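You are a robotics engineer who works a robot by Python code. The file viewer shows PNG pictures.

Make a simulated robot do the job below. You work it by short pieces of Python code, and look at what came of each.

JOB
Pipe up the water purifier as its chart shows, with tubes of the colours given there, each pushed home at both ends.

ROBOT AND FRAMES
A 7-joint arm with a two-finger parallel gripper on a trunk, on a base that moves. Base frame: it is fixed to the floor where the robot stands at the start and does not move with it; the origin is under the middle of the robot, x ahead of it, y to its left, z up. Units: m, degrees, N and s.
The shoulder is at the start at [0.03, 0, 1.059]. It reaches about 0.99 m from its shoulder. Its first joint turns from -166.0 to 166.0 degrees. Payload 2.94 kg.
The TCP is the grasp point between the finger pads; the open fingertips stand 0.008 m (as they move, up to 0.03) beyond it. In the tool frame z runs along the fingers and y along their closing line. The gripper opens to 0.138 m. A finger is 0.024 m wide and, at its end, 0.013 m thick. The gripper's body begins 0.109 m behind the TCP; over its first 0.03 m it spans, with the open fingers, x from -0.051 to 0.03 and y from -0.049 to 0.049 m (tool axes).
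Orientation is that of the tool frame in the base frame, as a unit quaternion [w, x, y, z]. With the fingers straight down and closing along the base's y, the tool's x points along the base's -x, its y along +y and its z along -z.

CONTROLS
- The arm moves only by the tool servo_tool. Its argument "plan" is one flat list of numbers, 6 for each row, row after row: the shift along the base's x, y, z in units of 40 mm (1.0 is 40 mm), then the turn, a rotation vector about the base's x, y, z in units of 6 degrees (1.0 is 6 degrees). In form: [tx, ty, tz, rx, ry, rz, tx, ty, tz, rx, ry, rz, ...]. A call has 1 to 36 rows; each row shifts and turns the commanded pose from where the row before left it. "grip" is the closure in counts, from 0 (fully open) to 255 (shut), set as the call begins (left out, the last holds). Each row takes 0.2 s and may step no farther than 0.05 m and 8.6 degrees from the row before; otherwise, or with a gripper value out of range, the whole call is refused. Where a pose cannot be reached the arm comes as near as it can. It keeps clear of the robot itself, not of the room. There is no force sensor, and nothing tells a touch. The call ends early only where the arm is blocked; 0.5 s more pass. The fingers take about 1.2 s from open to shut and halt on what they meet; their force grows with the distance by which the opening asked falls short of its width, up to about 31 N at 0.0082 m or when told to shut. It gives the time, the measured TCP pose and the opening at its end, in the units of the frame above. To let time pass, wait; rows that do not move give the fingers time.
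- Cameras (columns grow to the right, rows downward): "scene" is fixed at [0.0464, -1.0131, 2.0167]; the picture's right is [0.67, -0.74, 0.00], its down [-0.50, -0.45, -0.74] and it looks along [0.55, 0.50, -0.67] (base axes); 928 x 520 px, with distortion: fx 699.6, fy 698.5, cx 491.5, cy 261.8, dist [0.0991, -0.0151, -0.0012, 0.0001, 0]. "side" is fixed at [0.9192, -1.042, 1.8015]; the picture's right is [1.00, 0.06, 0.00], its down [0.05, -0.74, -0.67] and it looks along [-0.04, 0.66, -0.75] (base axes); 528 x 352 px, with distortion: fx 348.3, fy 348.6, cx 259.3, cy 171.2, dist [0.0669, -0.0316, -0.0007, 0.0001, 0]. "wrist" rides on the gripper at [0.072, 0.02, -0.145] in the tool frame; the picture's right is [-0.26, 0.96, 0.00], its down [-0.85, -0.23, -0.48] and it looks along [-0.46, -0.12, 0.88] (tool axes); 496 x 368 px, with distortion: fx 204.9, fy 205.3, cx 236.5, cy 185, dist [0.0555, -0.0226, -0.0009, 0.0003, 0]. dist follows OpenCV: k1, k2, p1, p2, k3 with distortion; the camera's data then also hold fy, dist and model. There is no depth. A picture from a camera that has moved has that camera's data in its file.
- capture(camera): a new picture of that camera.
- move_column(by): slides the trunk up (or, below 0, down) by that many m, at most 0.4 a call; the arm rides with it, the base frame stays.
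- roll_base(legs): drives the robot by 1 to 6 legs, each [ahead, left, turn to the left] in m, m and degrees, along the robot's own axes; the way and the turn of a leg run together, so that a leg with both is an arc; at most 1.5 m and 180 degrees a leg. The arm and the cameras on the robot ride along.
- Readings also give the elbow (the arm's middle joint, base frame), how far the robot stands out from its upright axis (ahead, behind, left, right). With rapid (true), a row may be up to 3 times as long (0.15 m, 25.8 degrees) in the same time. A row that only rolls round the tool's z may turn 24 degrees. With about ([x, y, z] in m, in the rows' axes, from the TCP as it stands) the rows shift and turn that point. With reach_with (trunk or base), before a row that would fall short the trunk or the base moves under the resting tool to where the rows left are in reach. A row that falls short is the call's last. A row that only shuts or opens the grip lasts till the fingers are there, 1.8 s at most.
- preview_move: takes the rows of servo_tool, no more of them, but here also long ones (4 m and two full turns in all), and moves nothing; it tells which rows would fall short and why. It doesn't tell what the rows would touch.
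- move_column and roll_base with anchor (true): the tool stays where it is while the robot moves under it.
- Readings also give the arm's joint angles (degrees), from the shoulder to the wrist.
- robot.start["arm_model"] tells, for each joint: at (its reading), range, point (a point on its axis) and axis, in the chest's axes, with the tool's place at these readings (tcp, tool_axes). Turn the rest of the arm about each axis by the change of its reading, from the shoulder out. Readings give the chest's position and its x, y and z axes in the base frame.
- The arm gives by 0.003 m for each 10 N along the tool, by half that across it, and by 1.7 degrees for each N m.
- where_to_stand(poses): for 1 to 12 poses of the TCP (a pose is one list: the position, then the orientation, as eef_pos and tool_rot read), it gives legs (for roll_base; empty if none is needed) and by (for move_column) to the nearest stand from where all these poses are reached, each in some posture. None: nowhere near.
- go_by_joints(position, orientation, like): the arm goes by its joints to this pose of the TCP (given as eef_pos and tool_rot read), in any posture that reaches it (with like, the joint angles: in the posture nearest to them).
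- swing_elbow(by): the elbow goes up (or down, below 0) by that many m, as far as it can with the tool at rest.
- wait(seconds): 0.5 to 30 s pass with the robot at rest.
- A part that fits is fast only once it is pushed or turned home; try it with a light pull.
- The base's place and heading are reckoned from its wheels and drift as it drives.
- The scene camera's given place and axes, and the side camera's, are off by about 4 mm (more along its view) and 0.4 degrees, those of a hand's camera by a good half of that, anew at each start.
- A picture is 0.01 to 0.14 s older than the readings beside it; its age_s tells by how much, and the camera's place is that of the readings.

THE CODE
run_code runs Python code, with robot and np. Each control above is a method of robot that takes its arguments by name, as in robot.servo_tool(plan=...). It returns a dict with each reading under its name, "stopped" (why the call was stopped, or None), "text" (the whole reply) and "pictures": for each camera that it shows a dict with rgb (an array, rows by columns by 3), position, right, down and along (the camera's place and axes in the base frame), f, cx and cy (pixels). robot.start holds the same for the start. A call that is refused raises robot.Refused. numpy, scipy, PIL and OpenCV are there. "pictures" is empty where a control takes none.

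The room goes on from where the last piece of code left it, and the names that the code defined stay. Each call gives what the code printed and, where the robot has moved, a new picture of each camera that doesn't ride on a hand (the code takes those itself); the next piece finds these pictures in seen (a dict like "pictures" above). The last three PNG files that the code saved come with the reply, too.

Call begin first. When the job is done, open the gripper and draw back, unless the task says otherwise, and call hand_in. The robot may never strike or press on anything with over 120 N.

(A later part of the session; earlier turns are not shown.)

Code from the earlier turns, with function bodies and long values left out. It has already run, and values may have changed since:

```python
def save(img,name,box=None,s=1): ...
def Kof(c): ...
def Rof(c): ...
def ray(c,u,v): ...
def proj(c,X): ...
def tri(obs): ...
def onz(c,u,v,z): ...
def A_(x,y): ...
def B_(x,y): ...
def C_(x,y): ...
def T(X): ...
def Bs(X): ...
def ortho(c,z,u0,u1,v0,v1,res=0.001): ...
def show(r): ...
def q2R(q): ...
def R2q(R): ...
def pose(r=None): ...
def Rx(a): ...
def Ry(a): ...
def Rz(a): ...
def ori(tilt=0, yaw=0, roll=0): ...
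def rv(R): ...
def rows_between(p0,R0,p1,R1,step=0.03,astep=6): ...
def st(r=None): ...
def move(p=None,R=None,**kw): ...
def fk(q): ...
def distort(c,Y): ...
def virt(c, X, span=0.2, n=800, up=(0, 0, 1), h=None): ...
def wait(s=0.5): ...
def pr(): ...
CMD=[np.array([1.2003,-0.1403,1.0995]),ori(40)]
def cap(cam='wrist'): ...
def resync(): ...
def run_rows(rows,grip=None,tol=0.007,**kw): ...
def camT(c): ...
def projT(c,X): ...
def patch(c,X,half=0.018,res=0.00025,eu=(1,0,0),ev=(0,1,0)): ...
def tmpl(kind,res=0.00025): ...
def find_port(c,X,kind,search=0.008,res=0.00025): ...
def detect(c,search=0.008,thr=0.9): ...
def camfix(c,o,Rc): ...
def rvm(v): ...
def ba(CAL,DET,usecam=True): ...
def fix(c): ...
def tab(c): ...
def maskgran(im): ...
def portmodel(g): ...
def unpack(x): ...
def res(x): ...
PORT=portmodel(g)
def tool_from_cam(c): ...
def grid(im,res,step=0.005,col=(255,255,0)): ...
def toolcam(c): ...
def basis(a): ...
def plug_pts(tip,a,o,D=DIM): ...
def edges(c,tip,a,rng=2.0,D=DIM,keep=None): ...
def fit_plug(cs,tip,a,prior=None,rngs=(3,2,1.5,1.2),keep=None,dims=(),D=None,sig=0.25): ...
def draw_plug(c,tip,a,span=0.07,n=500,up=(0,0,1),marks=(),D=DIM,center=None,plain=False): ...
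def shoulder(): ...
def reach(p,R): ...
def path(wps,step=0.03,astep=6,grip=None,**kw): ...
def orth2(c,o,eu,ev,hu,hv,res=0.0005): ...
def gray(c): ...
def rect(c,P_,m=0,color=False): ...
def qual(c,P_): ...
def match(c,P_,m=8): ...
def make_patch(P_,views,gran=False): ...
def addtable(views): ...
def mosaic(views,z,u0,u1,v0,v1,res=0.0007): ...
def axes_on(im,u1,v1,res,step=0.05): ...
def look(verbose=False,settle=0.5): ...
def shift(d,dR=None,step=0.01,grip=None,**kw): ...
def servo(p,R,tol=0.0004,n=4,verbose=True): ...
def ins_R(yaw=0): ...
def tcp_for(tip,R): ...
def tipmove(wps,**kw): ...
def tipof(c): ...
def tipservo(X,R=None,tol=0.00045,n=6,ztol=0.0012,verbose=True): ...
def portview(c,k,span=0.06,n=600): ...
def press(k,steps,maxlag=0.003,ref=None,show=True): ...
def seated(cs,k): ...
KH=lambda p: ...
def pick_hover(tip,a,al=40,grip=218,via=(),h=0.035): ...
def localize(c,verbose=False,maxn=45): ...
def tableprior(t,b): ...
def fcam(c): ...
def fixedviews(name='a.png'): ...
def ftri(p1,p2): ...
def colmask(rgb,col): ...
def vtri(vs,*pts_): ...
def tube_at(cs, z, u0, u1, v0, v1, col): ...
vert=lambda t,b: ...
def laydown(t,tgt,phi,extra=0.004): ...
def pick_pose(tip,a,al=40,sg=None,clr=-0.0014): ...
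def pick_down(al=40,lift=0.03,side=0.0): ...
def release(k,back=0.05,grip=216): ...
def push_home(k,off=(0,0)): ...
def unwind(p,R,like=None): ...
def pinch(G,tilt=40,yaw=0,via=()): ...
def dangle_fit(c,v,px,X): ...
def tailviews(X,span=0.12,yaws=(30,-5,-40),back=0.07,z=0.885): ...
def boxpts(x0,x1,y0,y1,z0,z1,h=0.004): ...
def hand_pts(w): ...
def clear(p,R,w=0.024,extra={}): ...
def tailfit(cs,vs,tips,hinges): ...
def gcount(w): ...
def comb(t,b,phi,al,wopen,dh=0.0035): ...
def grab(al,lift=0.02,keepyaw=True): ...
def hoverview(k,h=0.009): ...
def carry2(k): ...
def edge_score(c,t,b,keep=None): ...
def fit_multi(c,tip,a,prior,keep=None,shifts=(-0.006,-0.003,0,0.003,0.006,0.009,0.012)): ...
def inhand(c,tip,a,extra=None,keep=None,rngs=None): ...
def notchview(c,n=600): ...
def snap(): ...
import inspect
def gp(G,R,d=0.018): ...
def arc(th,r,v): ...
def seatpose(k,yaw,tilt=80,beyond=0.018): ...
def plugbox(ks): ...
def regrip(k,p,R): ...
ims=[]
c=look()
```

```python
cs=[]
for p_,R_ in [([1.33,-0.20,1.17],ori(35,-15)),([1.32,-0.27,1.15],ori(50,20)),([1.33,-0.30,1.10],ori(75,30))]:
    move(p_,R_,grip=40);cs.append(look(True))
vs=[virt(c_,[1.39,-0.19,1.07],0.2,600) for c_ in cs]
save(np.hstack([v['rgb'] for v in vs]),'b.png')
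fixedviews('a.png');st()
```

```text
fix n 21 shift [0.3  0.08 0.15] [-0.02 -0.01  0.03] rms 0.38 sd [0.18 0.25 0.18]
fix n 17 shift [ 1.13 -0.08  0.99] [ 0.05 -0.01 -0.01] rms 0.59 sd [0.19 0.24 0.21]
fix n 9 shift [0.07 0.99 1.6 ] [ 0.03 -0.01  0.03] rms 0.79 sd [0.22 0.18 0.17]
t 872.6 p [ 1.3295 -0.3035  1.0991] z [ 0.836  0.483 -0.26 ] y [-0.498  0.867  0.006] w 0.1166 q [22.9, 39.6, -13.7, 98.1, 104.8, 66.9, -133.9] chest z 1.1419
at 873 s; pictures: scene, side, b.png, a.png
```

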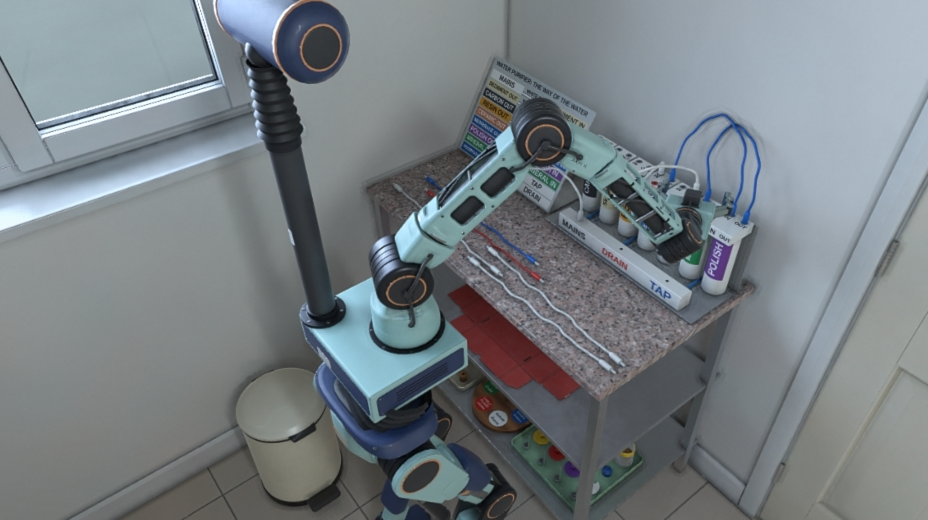

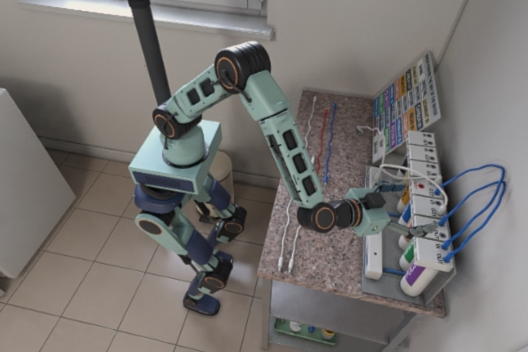

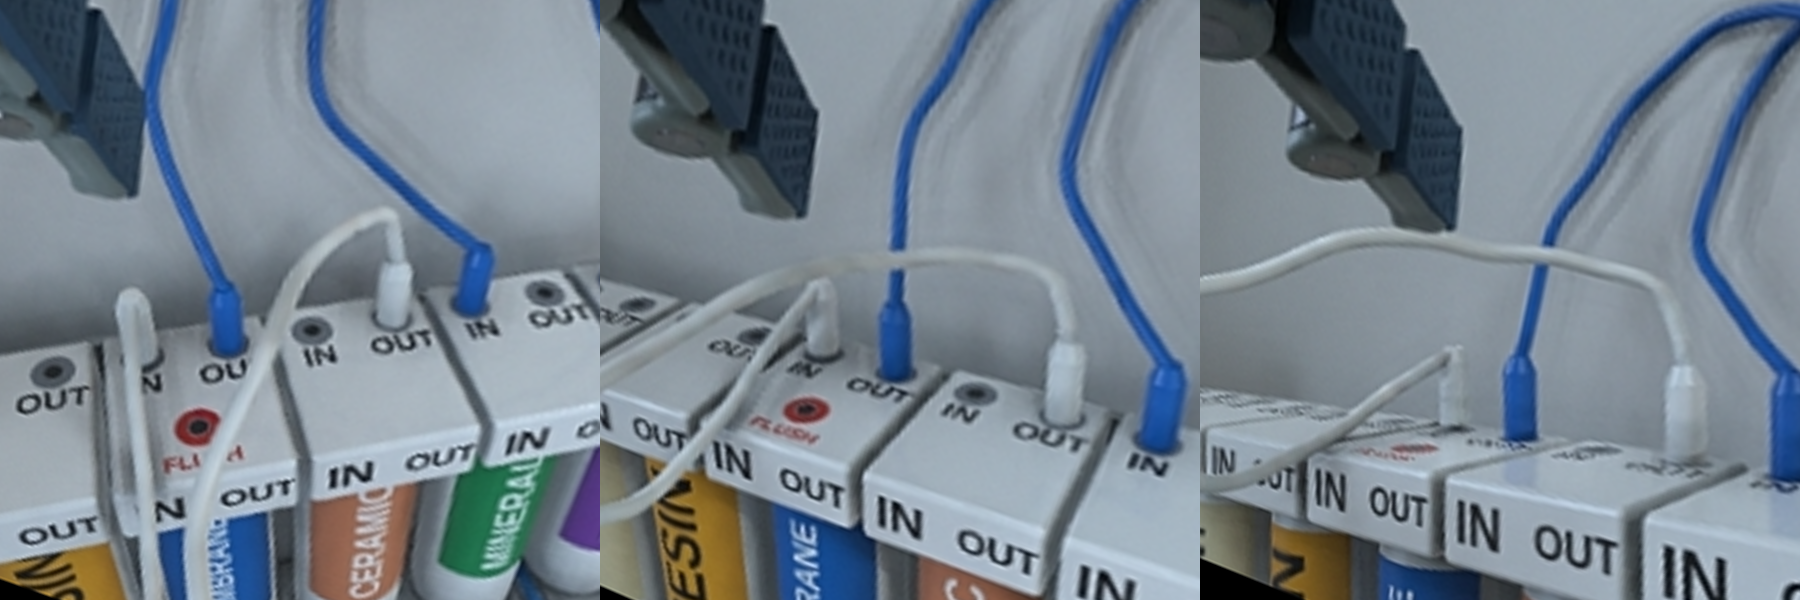

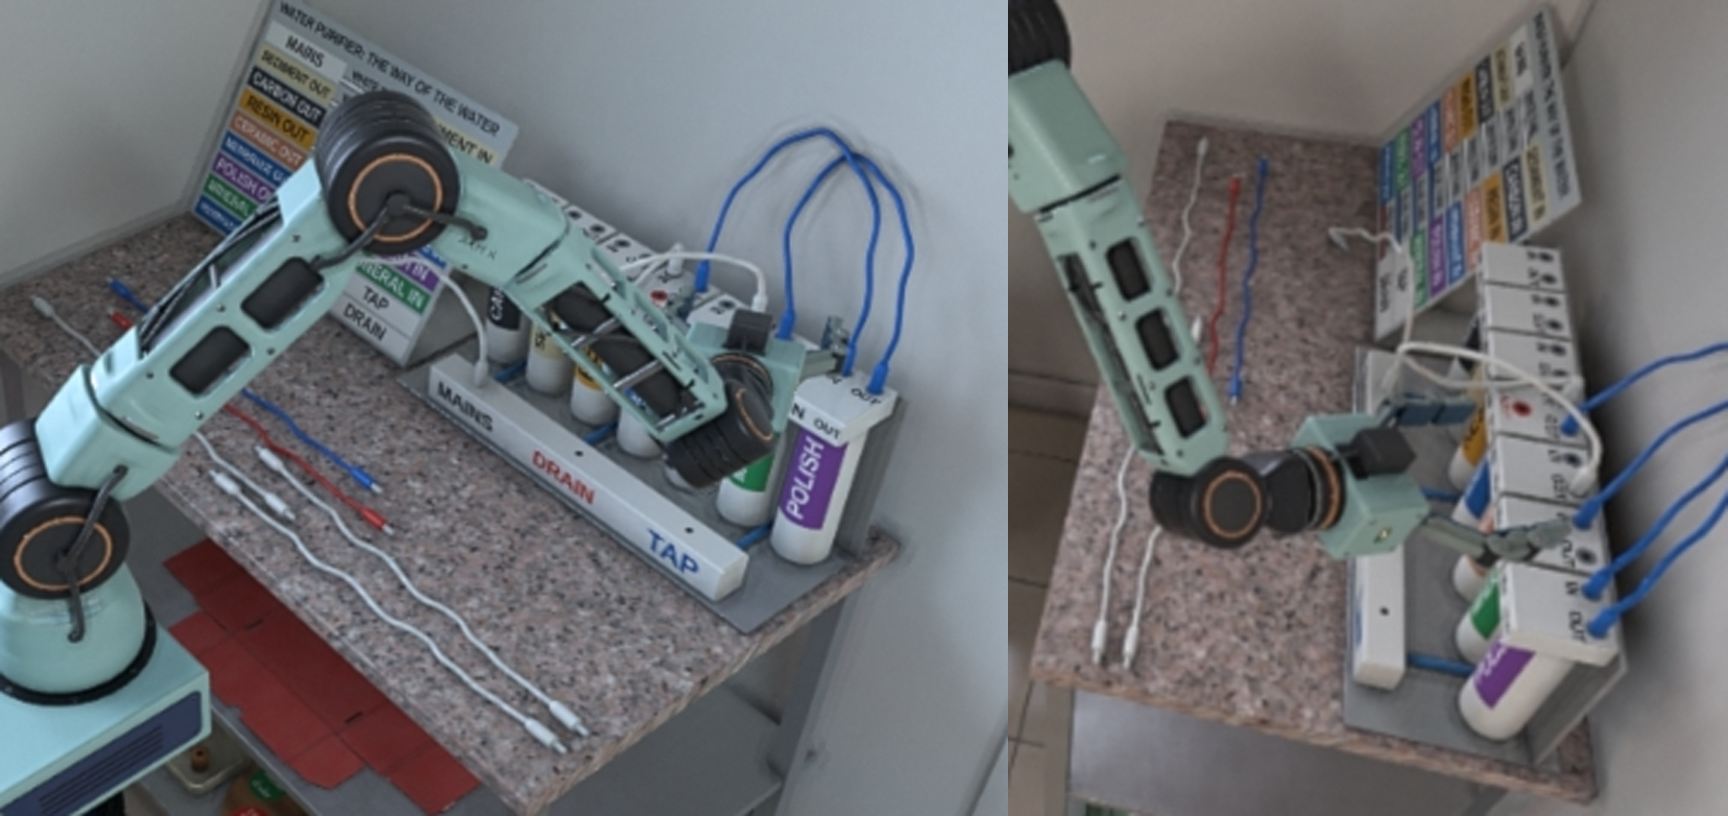

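```python
def dens(pl,n=200):
    pl=np.array(pl,float);s=np.r_[0,np.cumsum(np.linalg.norm(np.diff(pl,axis=0),axis=1))];q=np.linspace(0,s[-1],n);return np.stack([np.interp(q,s,pl[:,0]),np.interp(q,s,pl[:,1])],1)
def curve3(vs,pls,ref=0,n=12):
    W=vs[0]['rgb'].shape[1];D=[dens(pl)-[i*W,0] for i,pl in enumerate(pls)];out=[]
    for px in dens(pls[ref],n)-[ref*W,0]:
        o,d=ray(vs[ref],*px);o=T(o);d=T(d);ts=np.linspace(0.08,0.45,740);X=o+ts[:,None]*d;cost=np.zeros(len(ts))
        for i,v in enumerate(vs):
            if i==ref: continue
            q=projT(v,X);cost+=np.min(np.linalg.norm(q[:,None]-D[i][None],axis=2),axis=1)**2
        j=cost.argmin();out.append(np.r_[X[j],np.sqrt(cost[j])])
    return np.array(out)
C=curve3(vs,[[(397,262),(388,214),(345,228),(305,262),(283,305),(255,370),(225,430),(203,500),(197,600)],[(1067,340),(1060,290),(1040,268),(990,258),(920,256),(830,263),(770,280),(690,330),(600,375)],[(1683,366),(1668,305),(1648,280),(1600,265),(1550,255),(1480,247),(1400,237),(1350,238),(1280,262),(1200,286)]],ref=2,n=14)
s=np.r_[0,np.cumsum(np.linalg.norm(np.diff(C[:,:3],axis=0),axis=1))]
print(np.c_[s,C].round(4))
```

```text
[[ 0.      1.4276 -0.2376  1.0481  1.5607]
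 [ 0.0141  1.4259 -0.2347  1.0618  2.1443]
 [ 0.0279  1.4235 -0.229   1.0742  0.8482]
 [ 0.0419  1.4145 -0.2199  1.08    1.0159]
 [ 0.0561  1.4065 -0.2088  1.0834  2.0384]
 [ 0.0705  1.3962 -0.1991  1.0856  1.7506]
 [ 0.0847  1.3857 -0.1895  1.0871  1.5624]
 [ 0.0993  1.373  -0.1823  1.0884  1.9465]
 [ 0.1135  1.3606 -0.1757  1.0897  1.1896]
 [ 0.1271  1.3487 -0.1691  1.0894  1.8733]
 [ 0.14    1.3383 -0.1623  1.0861  3.9656]
 [ 0.1527  1.3285 -0.1555  1.0817  5.8649]
 [ 0.165   1.3183 -0.1497  1.0778  3.4946]
 [ 0.1771  1.3075 -0.1456  1.0741  3.9355]]
at 873 s; pictures: none, as the robot has not moved
```

```python
path([([1.27,-0.30,1.16],ori(55,15)),([1.25,-0.28,1.17],ori(35,5))],grip=gcount(0.028))
G0=np.array([1.3995,-0.202,1.085]);R0=ori(82,42,-78);print('tangent',-R0[:,0])
print(clear(*gp(G0,R0),0.028,plugbox([9,10,7,12])))
unwind([1.30,-0.27,1.18],ori(65,15,-20),like=[10,25,0,115,-30,-30,10])
def prev(wps,step=0.03,astep=7):
    p,R=CMD;rows=[]
    for p1,R1 in wps: rows+=rows_between(p,R,np.array(p1,float),R1,step,astep);p,R=np.array(p1,float),R1
    return rows
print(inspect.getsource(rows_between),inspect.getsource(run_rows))
```

```text
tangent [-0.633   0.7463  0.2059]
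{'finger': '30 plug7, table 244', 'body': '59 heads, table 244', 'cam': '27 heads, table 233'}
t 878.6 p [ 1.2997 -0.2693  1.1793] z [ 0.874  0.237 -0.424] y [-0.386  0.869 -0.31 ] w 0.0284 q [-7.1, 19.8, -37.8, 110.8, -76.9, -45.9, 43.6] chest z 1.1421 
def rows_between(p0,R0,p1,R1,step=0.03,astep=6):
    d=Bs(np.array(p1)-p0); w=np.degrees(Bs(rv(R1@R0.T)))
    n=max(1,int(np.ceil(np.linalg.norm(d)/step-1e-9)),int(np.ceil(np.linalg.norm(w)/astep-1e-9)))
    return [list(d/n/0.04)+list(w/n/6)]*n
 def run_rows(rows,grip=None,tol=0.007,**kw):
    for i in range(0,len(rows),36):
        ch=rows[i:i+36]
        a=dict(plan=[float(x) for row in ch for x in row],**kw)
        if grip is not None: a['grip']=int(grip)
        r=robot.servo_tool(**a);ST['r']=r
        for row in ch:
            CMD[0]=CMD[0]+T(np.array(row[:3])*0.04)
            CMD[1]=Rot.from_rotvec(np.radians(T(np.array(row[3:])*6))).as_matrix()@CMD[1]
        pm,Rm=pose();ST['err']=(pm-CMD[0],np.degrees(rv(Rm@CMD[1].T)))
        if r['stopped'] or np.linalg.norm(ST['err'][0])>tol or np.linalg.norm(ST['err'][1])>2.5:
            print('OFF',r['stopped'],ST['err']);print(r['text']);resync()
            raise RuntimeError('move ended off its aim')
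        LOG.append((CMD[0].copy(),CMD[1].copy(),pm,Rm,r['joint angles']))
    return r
at 879 s; pictures: scene, side
```

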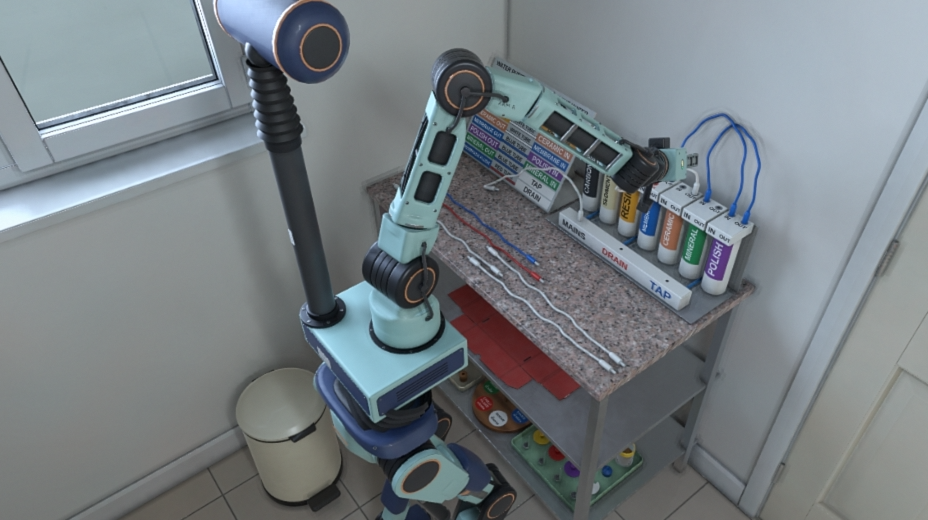

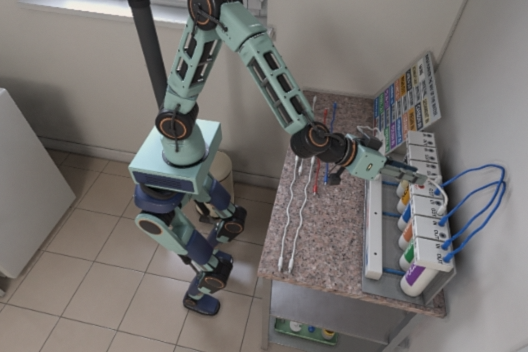

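```python
top9=PORT[9]+[0,0,0.0325]
def jp(J3,R): return gp(np.array(J3)-0.012*R[:,0],R)
def ch(a,dv,L): return top9+L*np.array([np.sin(np.radians(a)),dv,np.cos(np.radians(a))])
WB=[jp([1.4142,-0.2228,1.0972],ori(85,35,-40)),jp(ch(0,0,0.0528),ori(85,25,0)),jp(ch(20,-0.03,0.0526),ori(55,12,5)),jp(ch(38,-0.06,0.0523),ori(31,0,8))]
p0,_=gp(G0,R0);WA=[(p0-0.05*R0[:,2]+[0,0,0.01],R0),(p0,R0)]
rows=prev(WA+WB,0.05,8.5);print(len(rows),[round(reach(*w),3) for w in WB])
rows=prev(WA+WB,0.2,25);r=robot.preview_move(plan=[float(x) for row in rows for x in row]);print(r['text'])
path([(np.array([1.325,-0.26,1.14]),ori(75,30,-55)),WA[0]],step=0.02,astep=6);c=look(True)
move(*WA[1],step=0.012);c=look(True)
save(virt(c,G0,0.14,700)['rgb'],'b.png');fixedviews();st()
```

```text
29 [np.float64(0.555), np.float64(0.54), np.float64(0.584), np.float64(0.69)]
every row is in reach
fix n 2 shift [0.09 0.29 2.52] [ 0.01 -0.    0.  ] rms 1.15 sd [0.34 0.71 0.39]
fix n 3 shift [0.34 1.08 1.73] [ 0. -0.  0.] rms 0.87 sd [0.18 0.34 0.29]
t 884.1 p [ 1.3881 -0.2149  1.0868] z [ 0.738  0.661 -0.137] y [-0.238  0.065 -0.969] w 0.0284 q [5.8, 54.3, -30.1, 84.4, -62.5, -83.3, -27.7] chest z 1.1421
at 884 s; pictures: scene, side, b.png, a.png
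```

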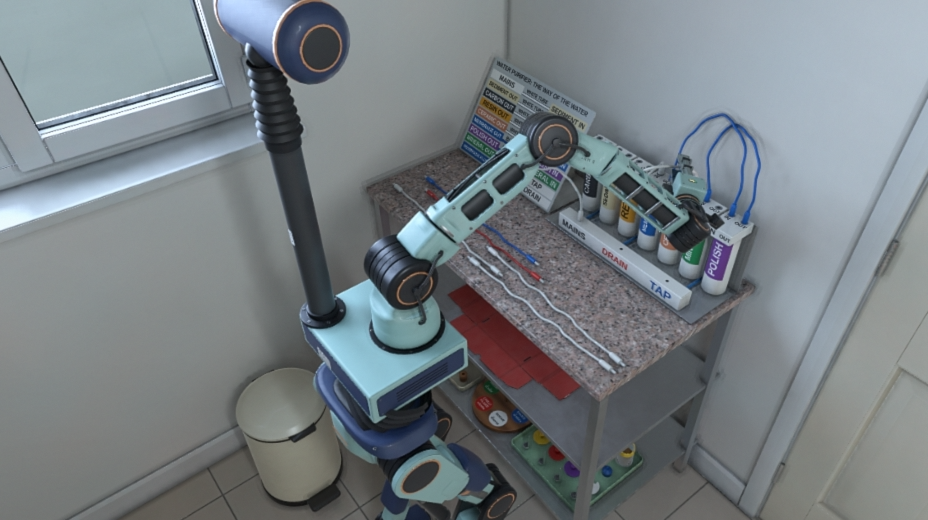

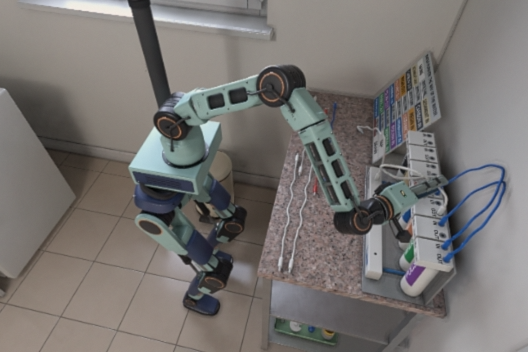

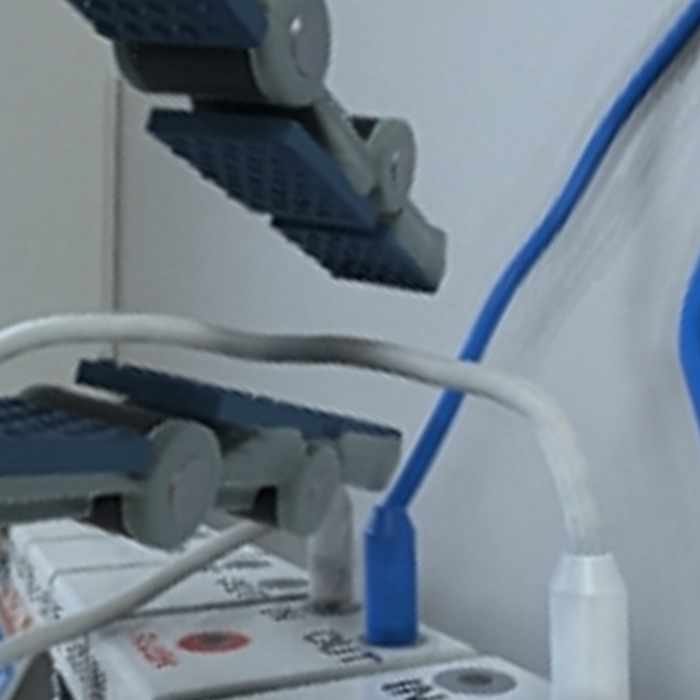

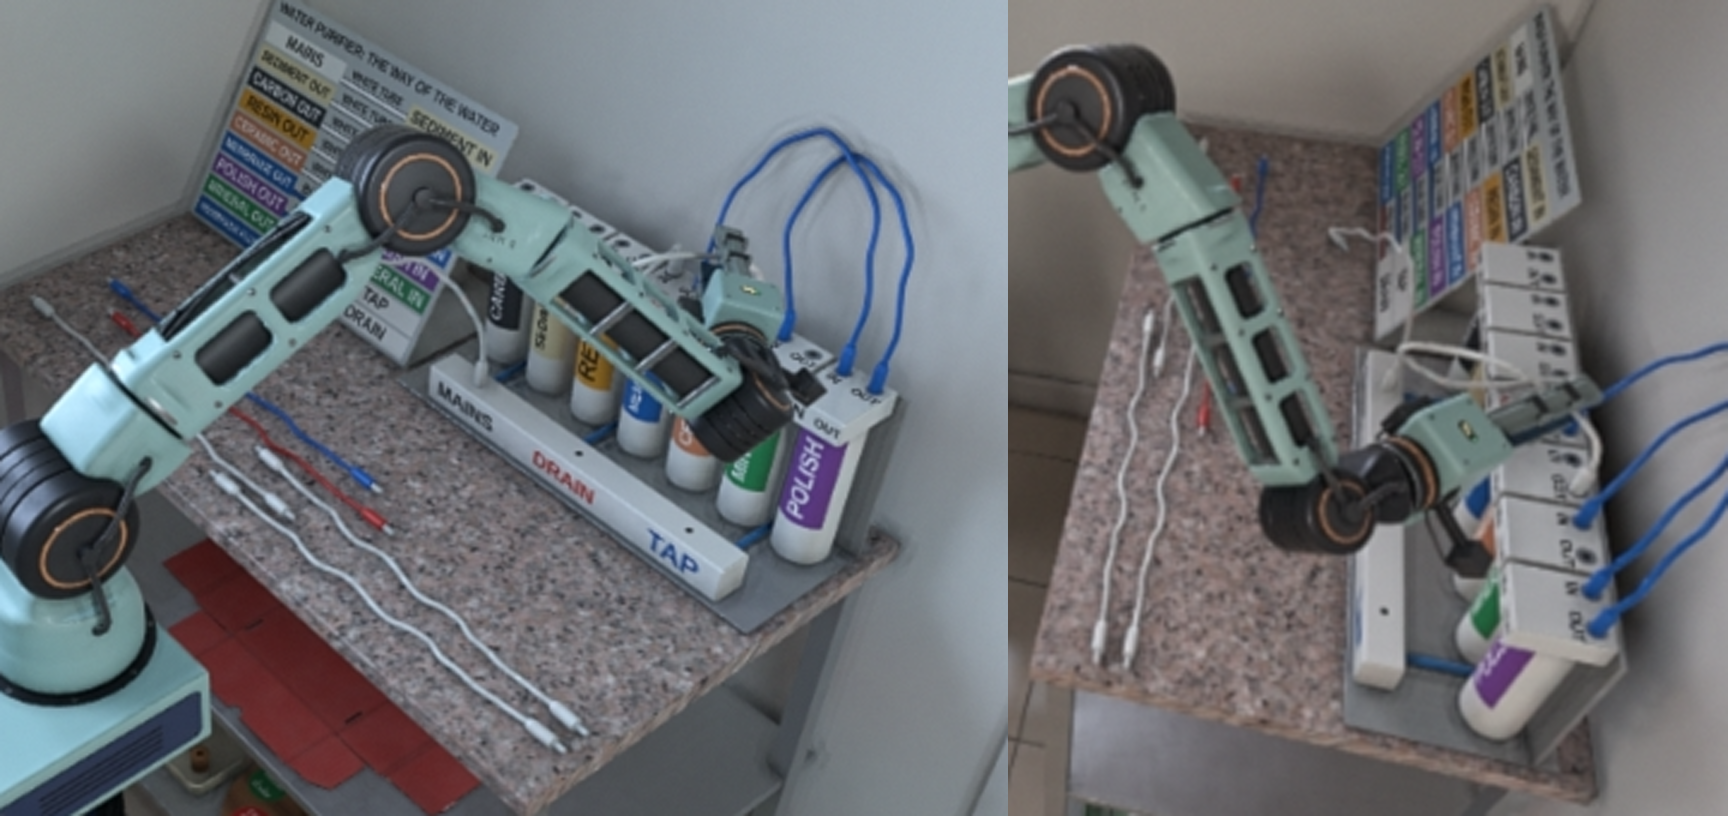

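```python
run_rows([[0]*6]*3,grip=246);ims=[];c=look();print(c['w']);ims.append(virt(c,top9+[0,0.02,0.035],0.2,600)['rgb'])
move(*WB[0],step=0.008,astep=4);c=look();ims.append(virt(c,top9+[0,0.02,0.035],0.2,600)['rgb'])
move(*WB[1],step=0.008,astep=4);c=look();ims.append(virt(c,top9+[0,0.02,0.035],0.2,600)['rgb'])
save(np.hstack(ims),'b.png');fixedviews();st()
```

```text
0.0057
t 893.4 p [ 1.4124 -0.2451  1.1156] z [ 0.903  0.42  -0.088] y [-0.421  0.907  0.004] w 0.0057 q [10.5, 46.2, -17.4, 92.5, -53.3, -66.1, 41.6] chest z 1.1441
at 893 s; pictures: scene, side, b.png, a.png
```

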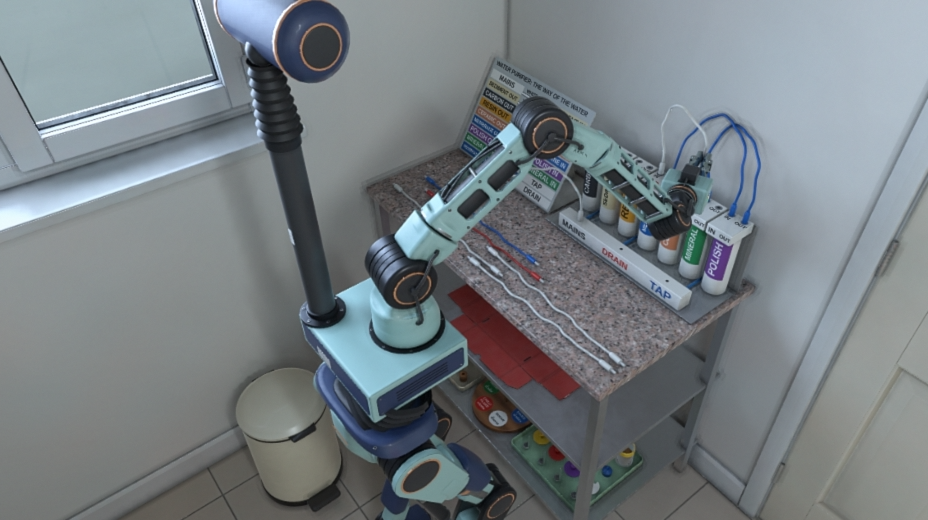

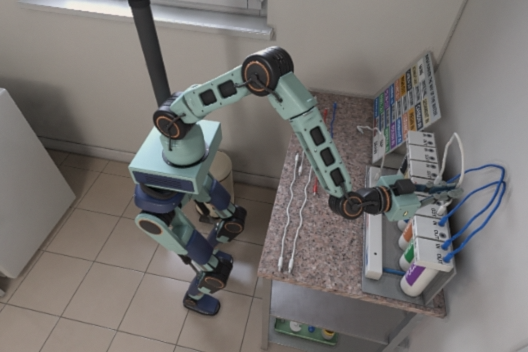

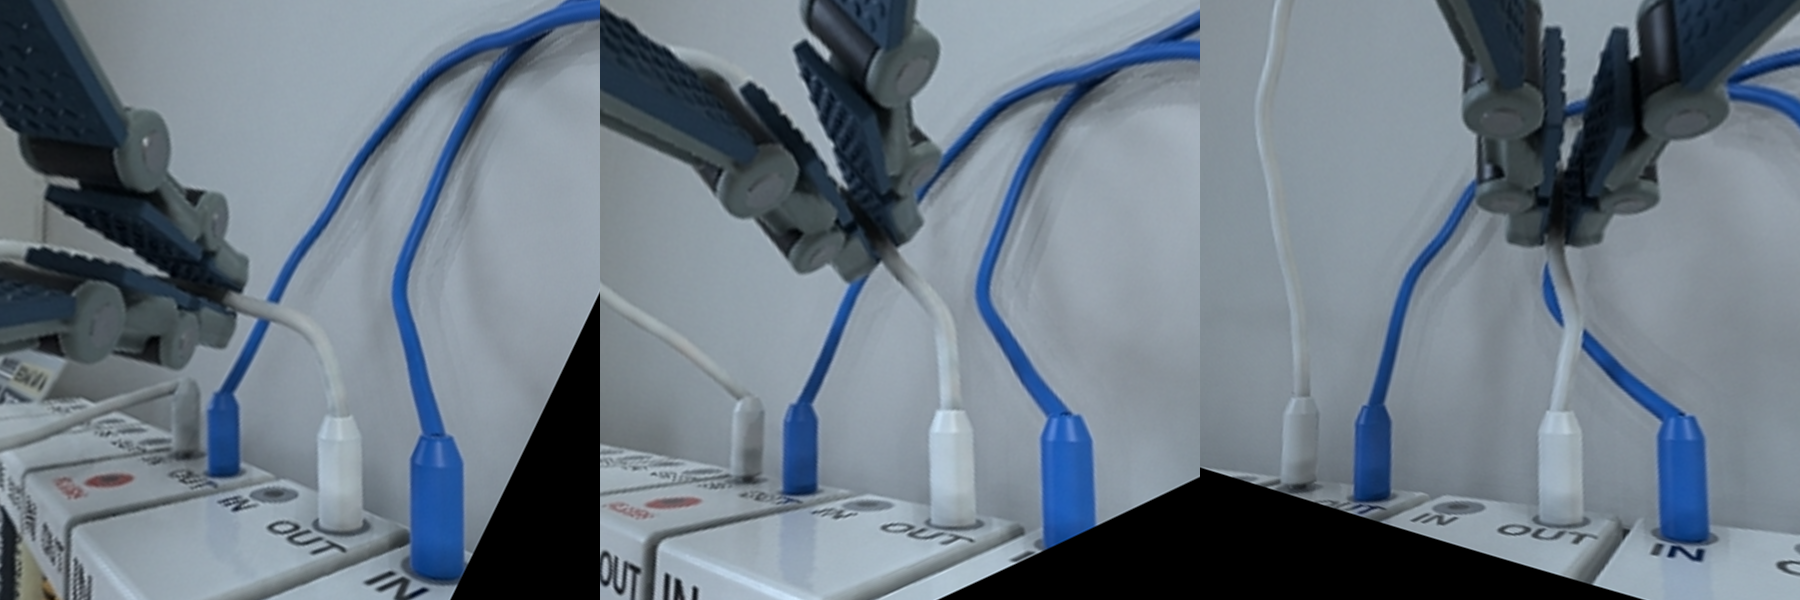

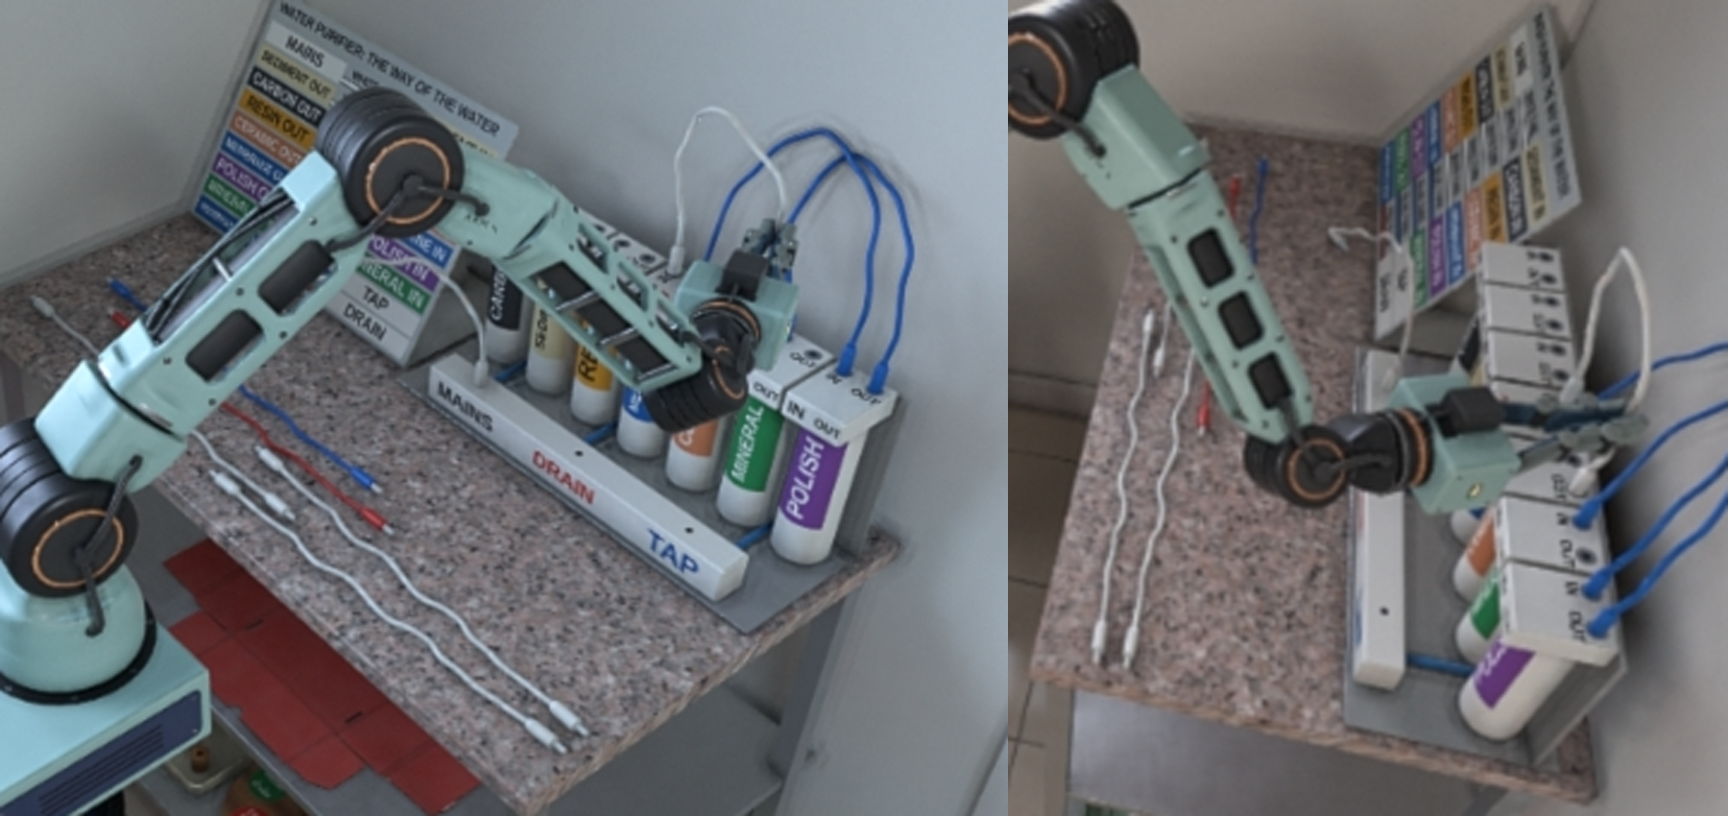

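```python
ims=[]
move(*jp(ch(0,0,0.054),ori(85,25,0)),step=0.004)
move(*jp(ch(18,-0.03,0.0538),ori(55,12,5)),step=0.006,astep=3);c=look();ims.append(virt(c,top9+[0.01,0.03,0.045],0.24,600)['rgb'])
move(*jp(ch(36,-0.06,0.0533),ori(31,0,8)),step=0.006,astep=3);c=look();ims.append(virt(c,top9+[0.01,0.03,0.045],0.24,600)['rgb'])
save(np.hstack(ims),'b.png');s_,d_=fixedviews();save(virt(d_,[1.45,-0.2,1.12],0.3,600)['rgb'],'c.png');st()
```

```text
t 900.2 p [ 1.4583 -0.2448  1.1142] z [ 0.517 -0.004 -0.856] y [0.121 0.99  0.068] w 0.0057 q [-7.8, 58.4, -48.8, 41.5, -127.8, -62.4, 163.4] chest z 1.1441
at 900 s; pictures: scene, side, b.png, a.png, c.png
```

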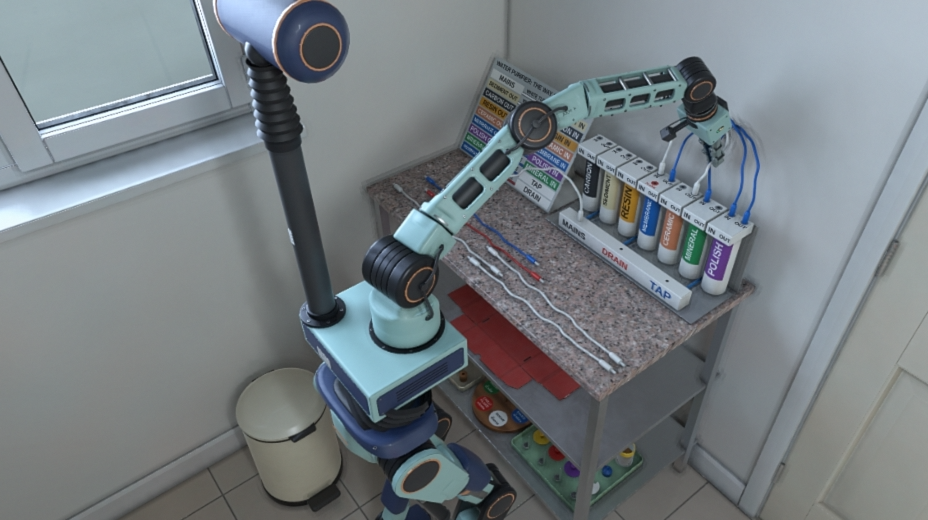

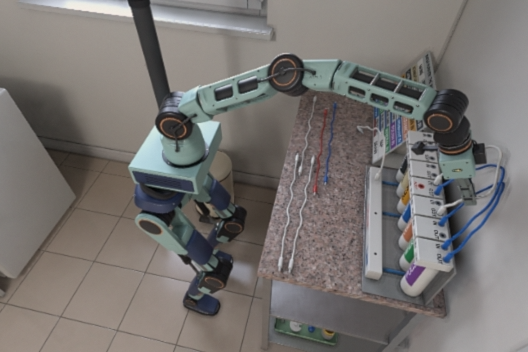

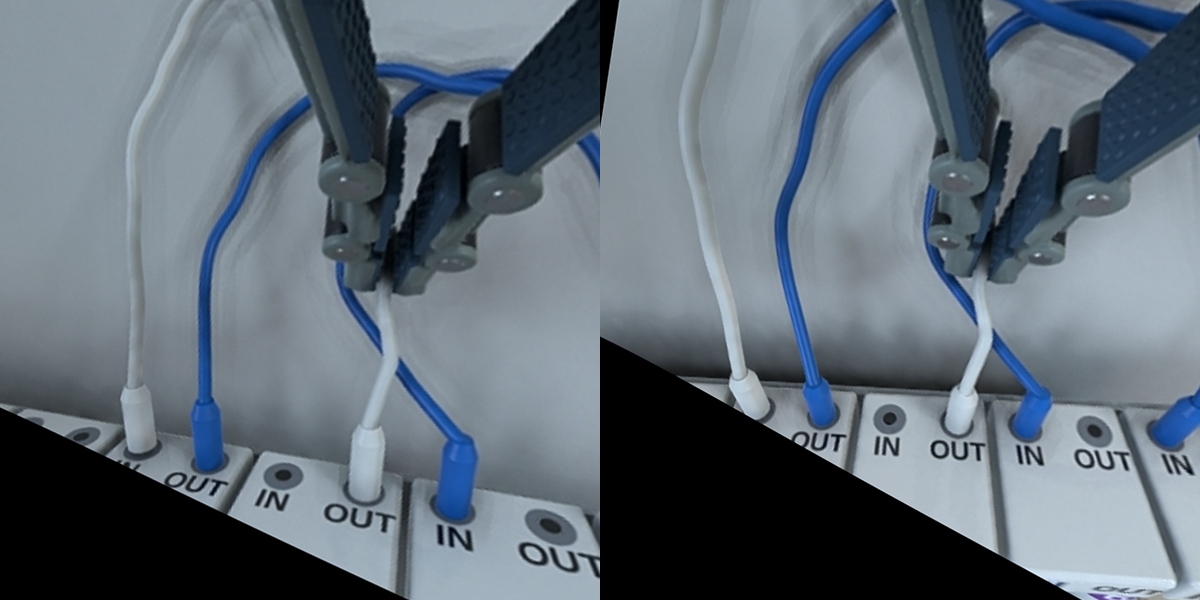

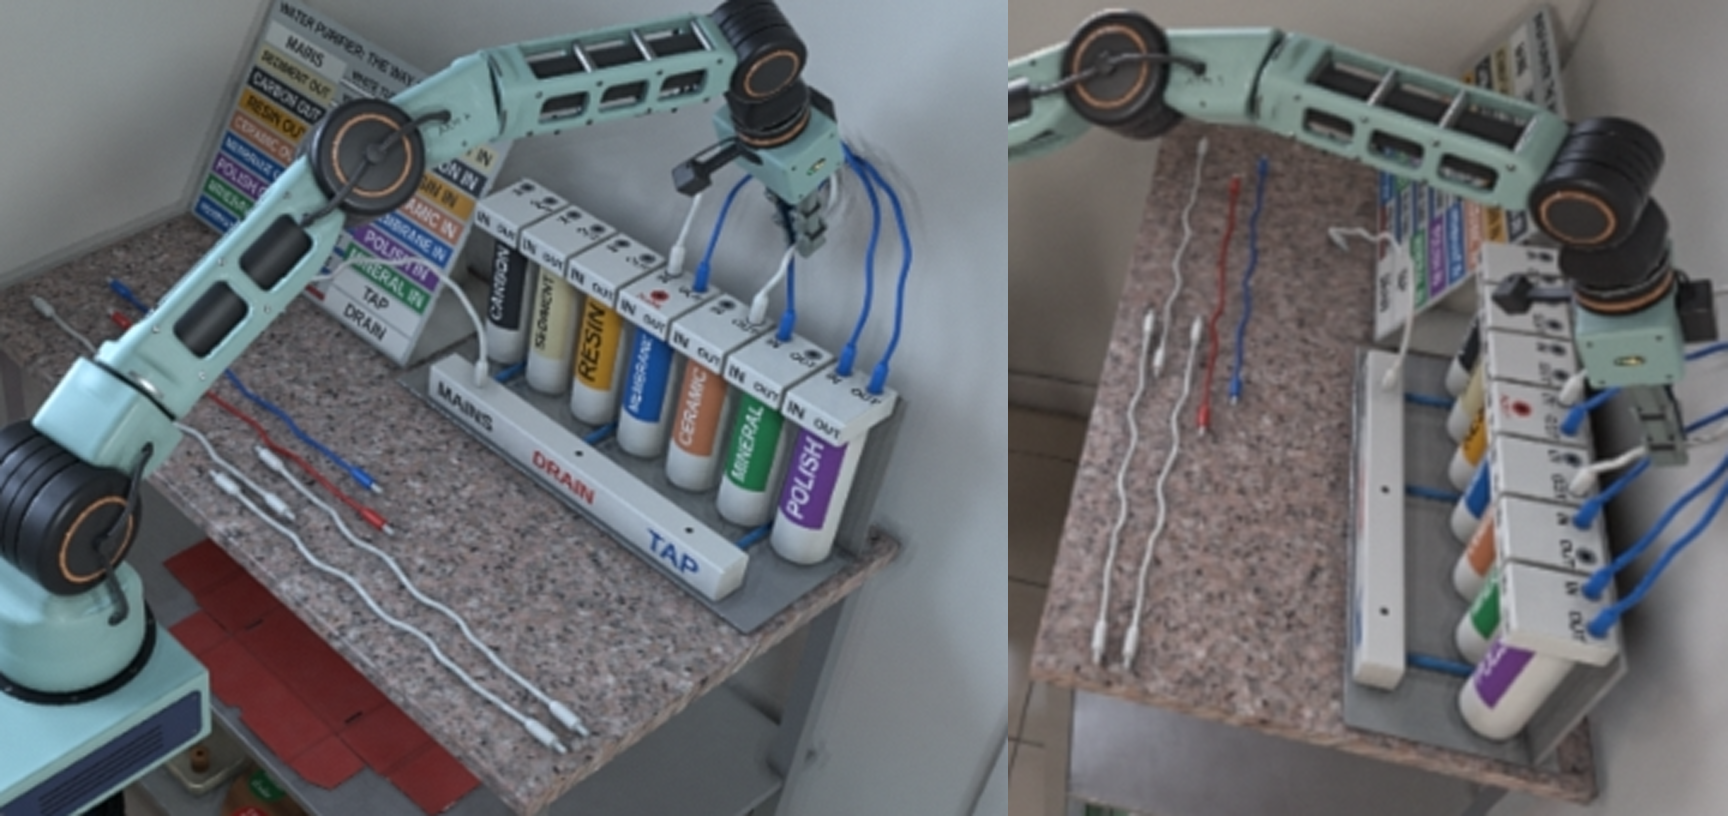

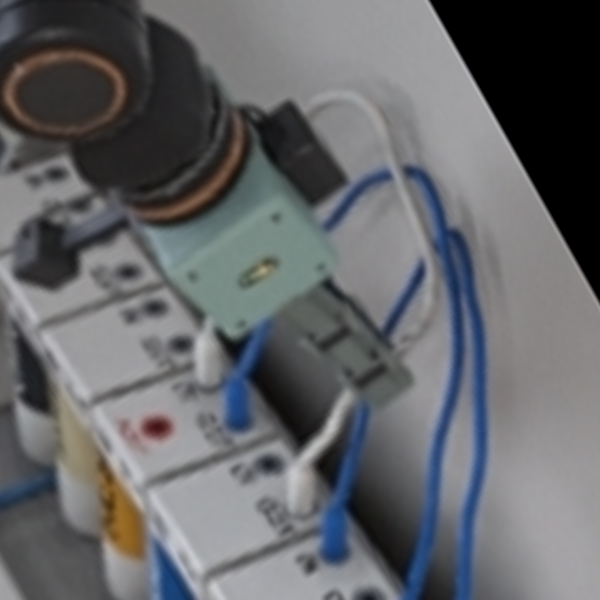

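```python
ims=[];wait(1)
run_rows([[0]*6]*3,grip=gcount(0.05));wait(2);c=look();ims.append(virt(c,top9+[0.01,0.03,0.045],0.24,600)['rgb'])
for d in ([-0.015,0.0,0],[-0.02,0.0,0.0]):
    shift(d,Ry(-4),step=0.008);wait(1);c=look();ims.append(virt(c,top9+[0.01,0.03,0.045],0.24,600)['rgb'])
save(np.hstack(ims),'b.png');s_,d_=fixedviews();save(virt(d_,[1.45,-0.2,1.12],0.3,600)['rgb'],'c.png');st()
```

```text
t 910.3 p [ 1.4249 -0.2457  1.1132] z [ 0.632 -0.006 -0.775] y [0.111 0.99  0.082] w 0.0495 q [-16.7, 46.0, -46.9, 70.5, -122.5, -43.5, 147.1] chest z 1.1441
at 910 s; pictures: scene, side, b.png, a.png, c.png
```

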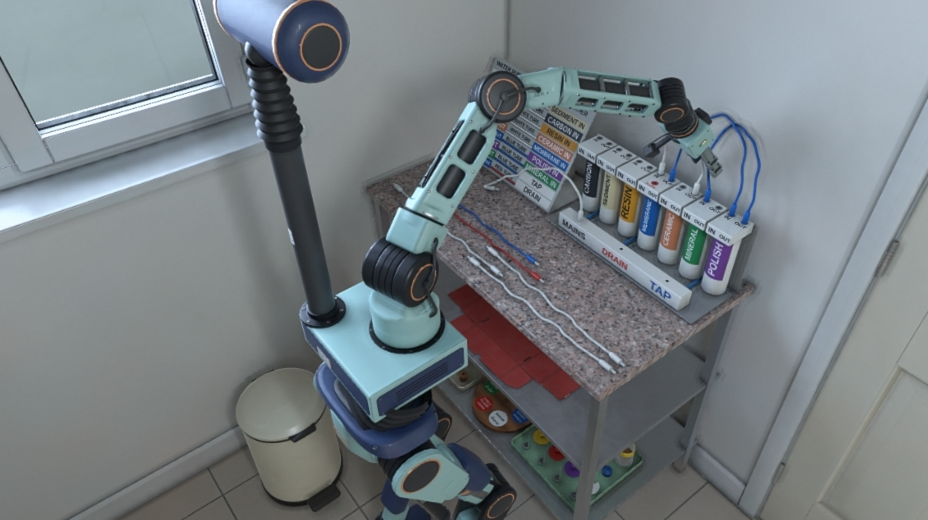

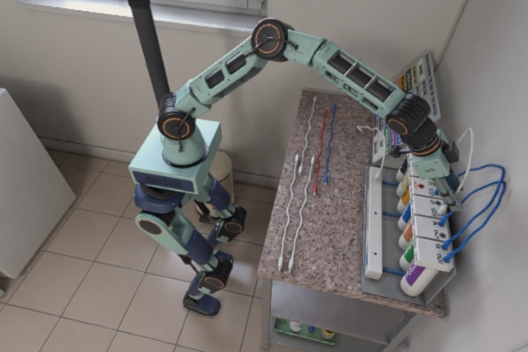

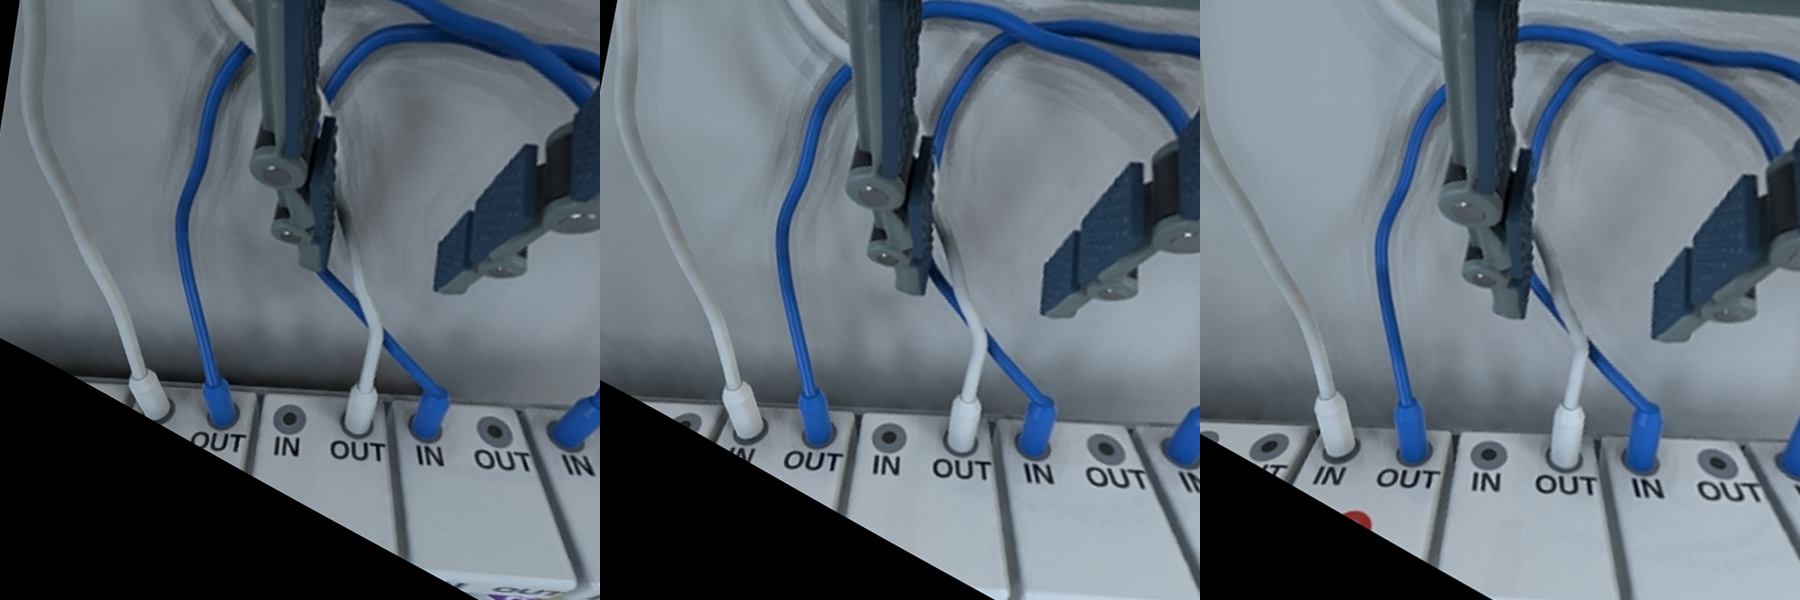

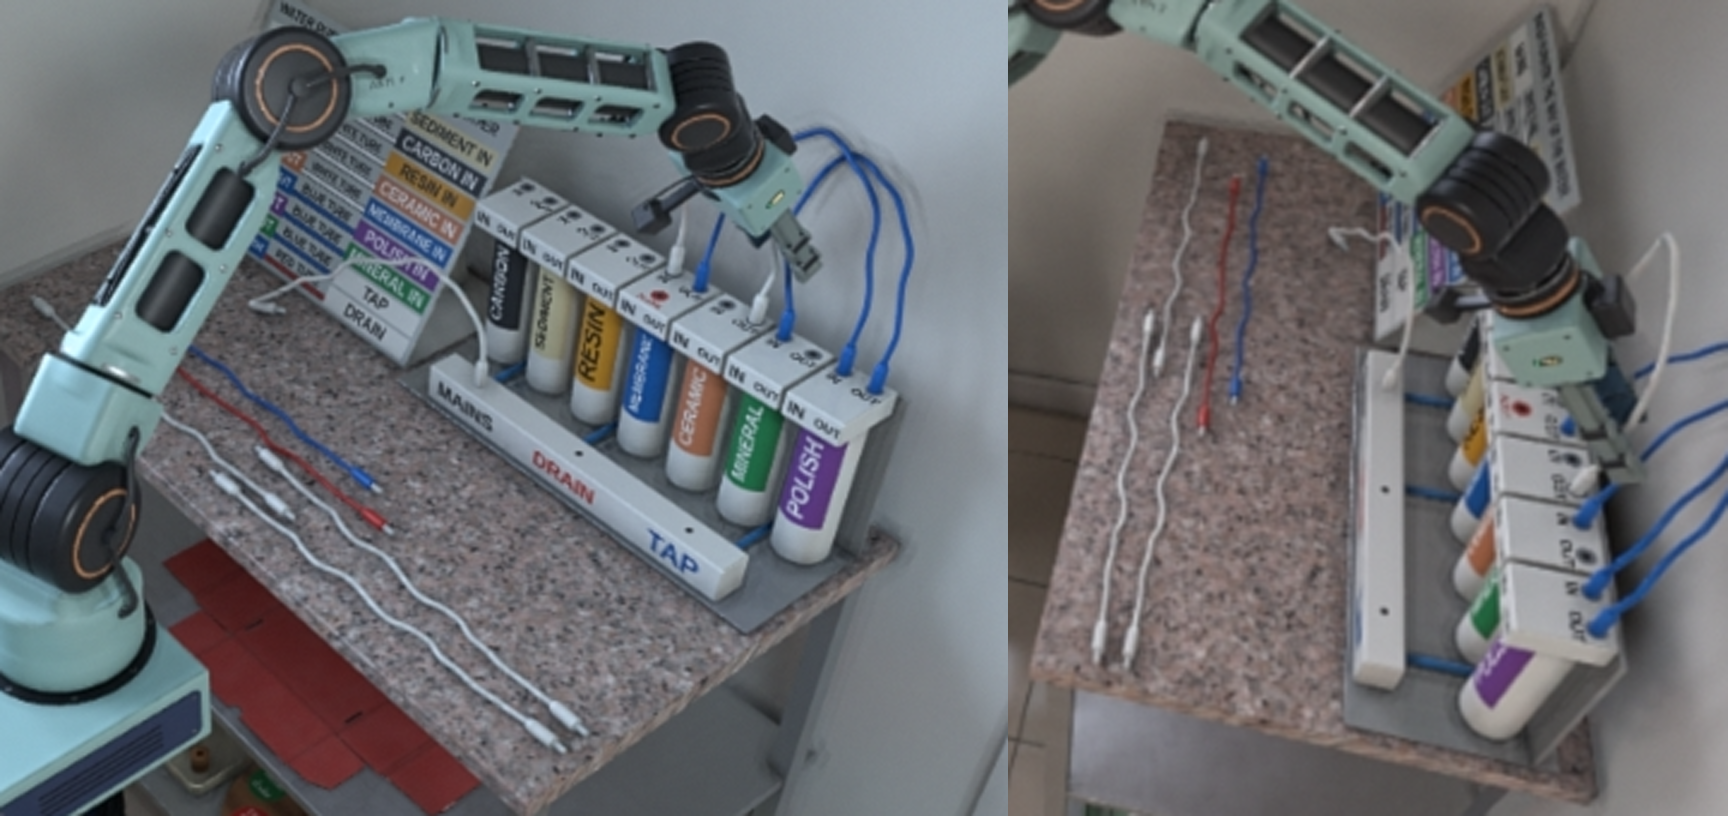

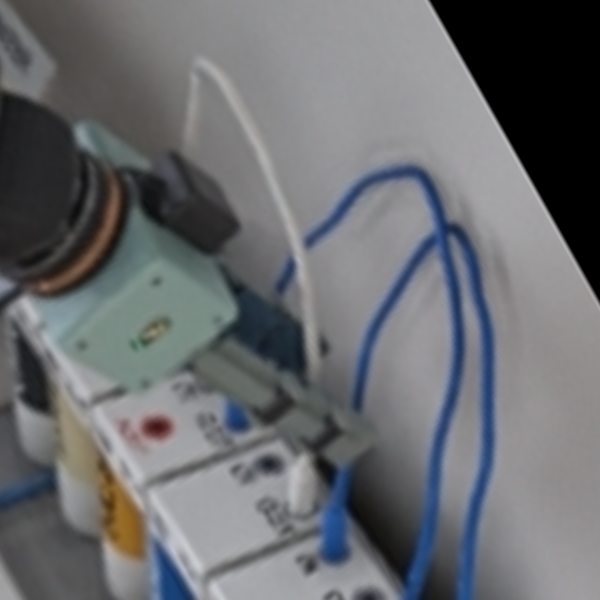

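```python
ims=[]
move([1.452,-0.245,1.112],ori(42,0,8),step=0.008,astep=3);c=look();ims.append(virt(c,top9+[0.01,0.03,0.045],0.24,600)['rgb'])
shift([0,0.008,-0.008],step=0.005,grip=gcount(0.065));wait(1);c=look();ims.append(virt(c,top9+[0.01,0.03,0.045],0.24,600)['rgb'])
shift([-0.004,0.008,-0.008],step=0.005);wait(1);c=look();ims.append(virt(c,top9+[0.01,0.03,0.045],0.24,600)['rgb'])
save(np.hstack(ims),'b.png');s_,d_=fixedviews();save(virt(d_,[1.45,-0.2,1.12],0.3,600)['rgb'],'c.png');st()
```

```text
t 917.1 p [ 1.4468 -0.231   1.096 ] z [ 0.668  0.001 -0.744] y [0.106 0.99  0.096] w 0.0651 q [-16.6, 48.5, -44.8, 69.7, -118.7, -38.9, 145.4] chest z 1.1441
at 917 s; pictures: scene, side, b.png, a.png, c.png
```

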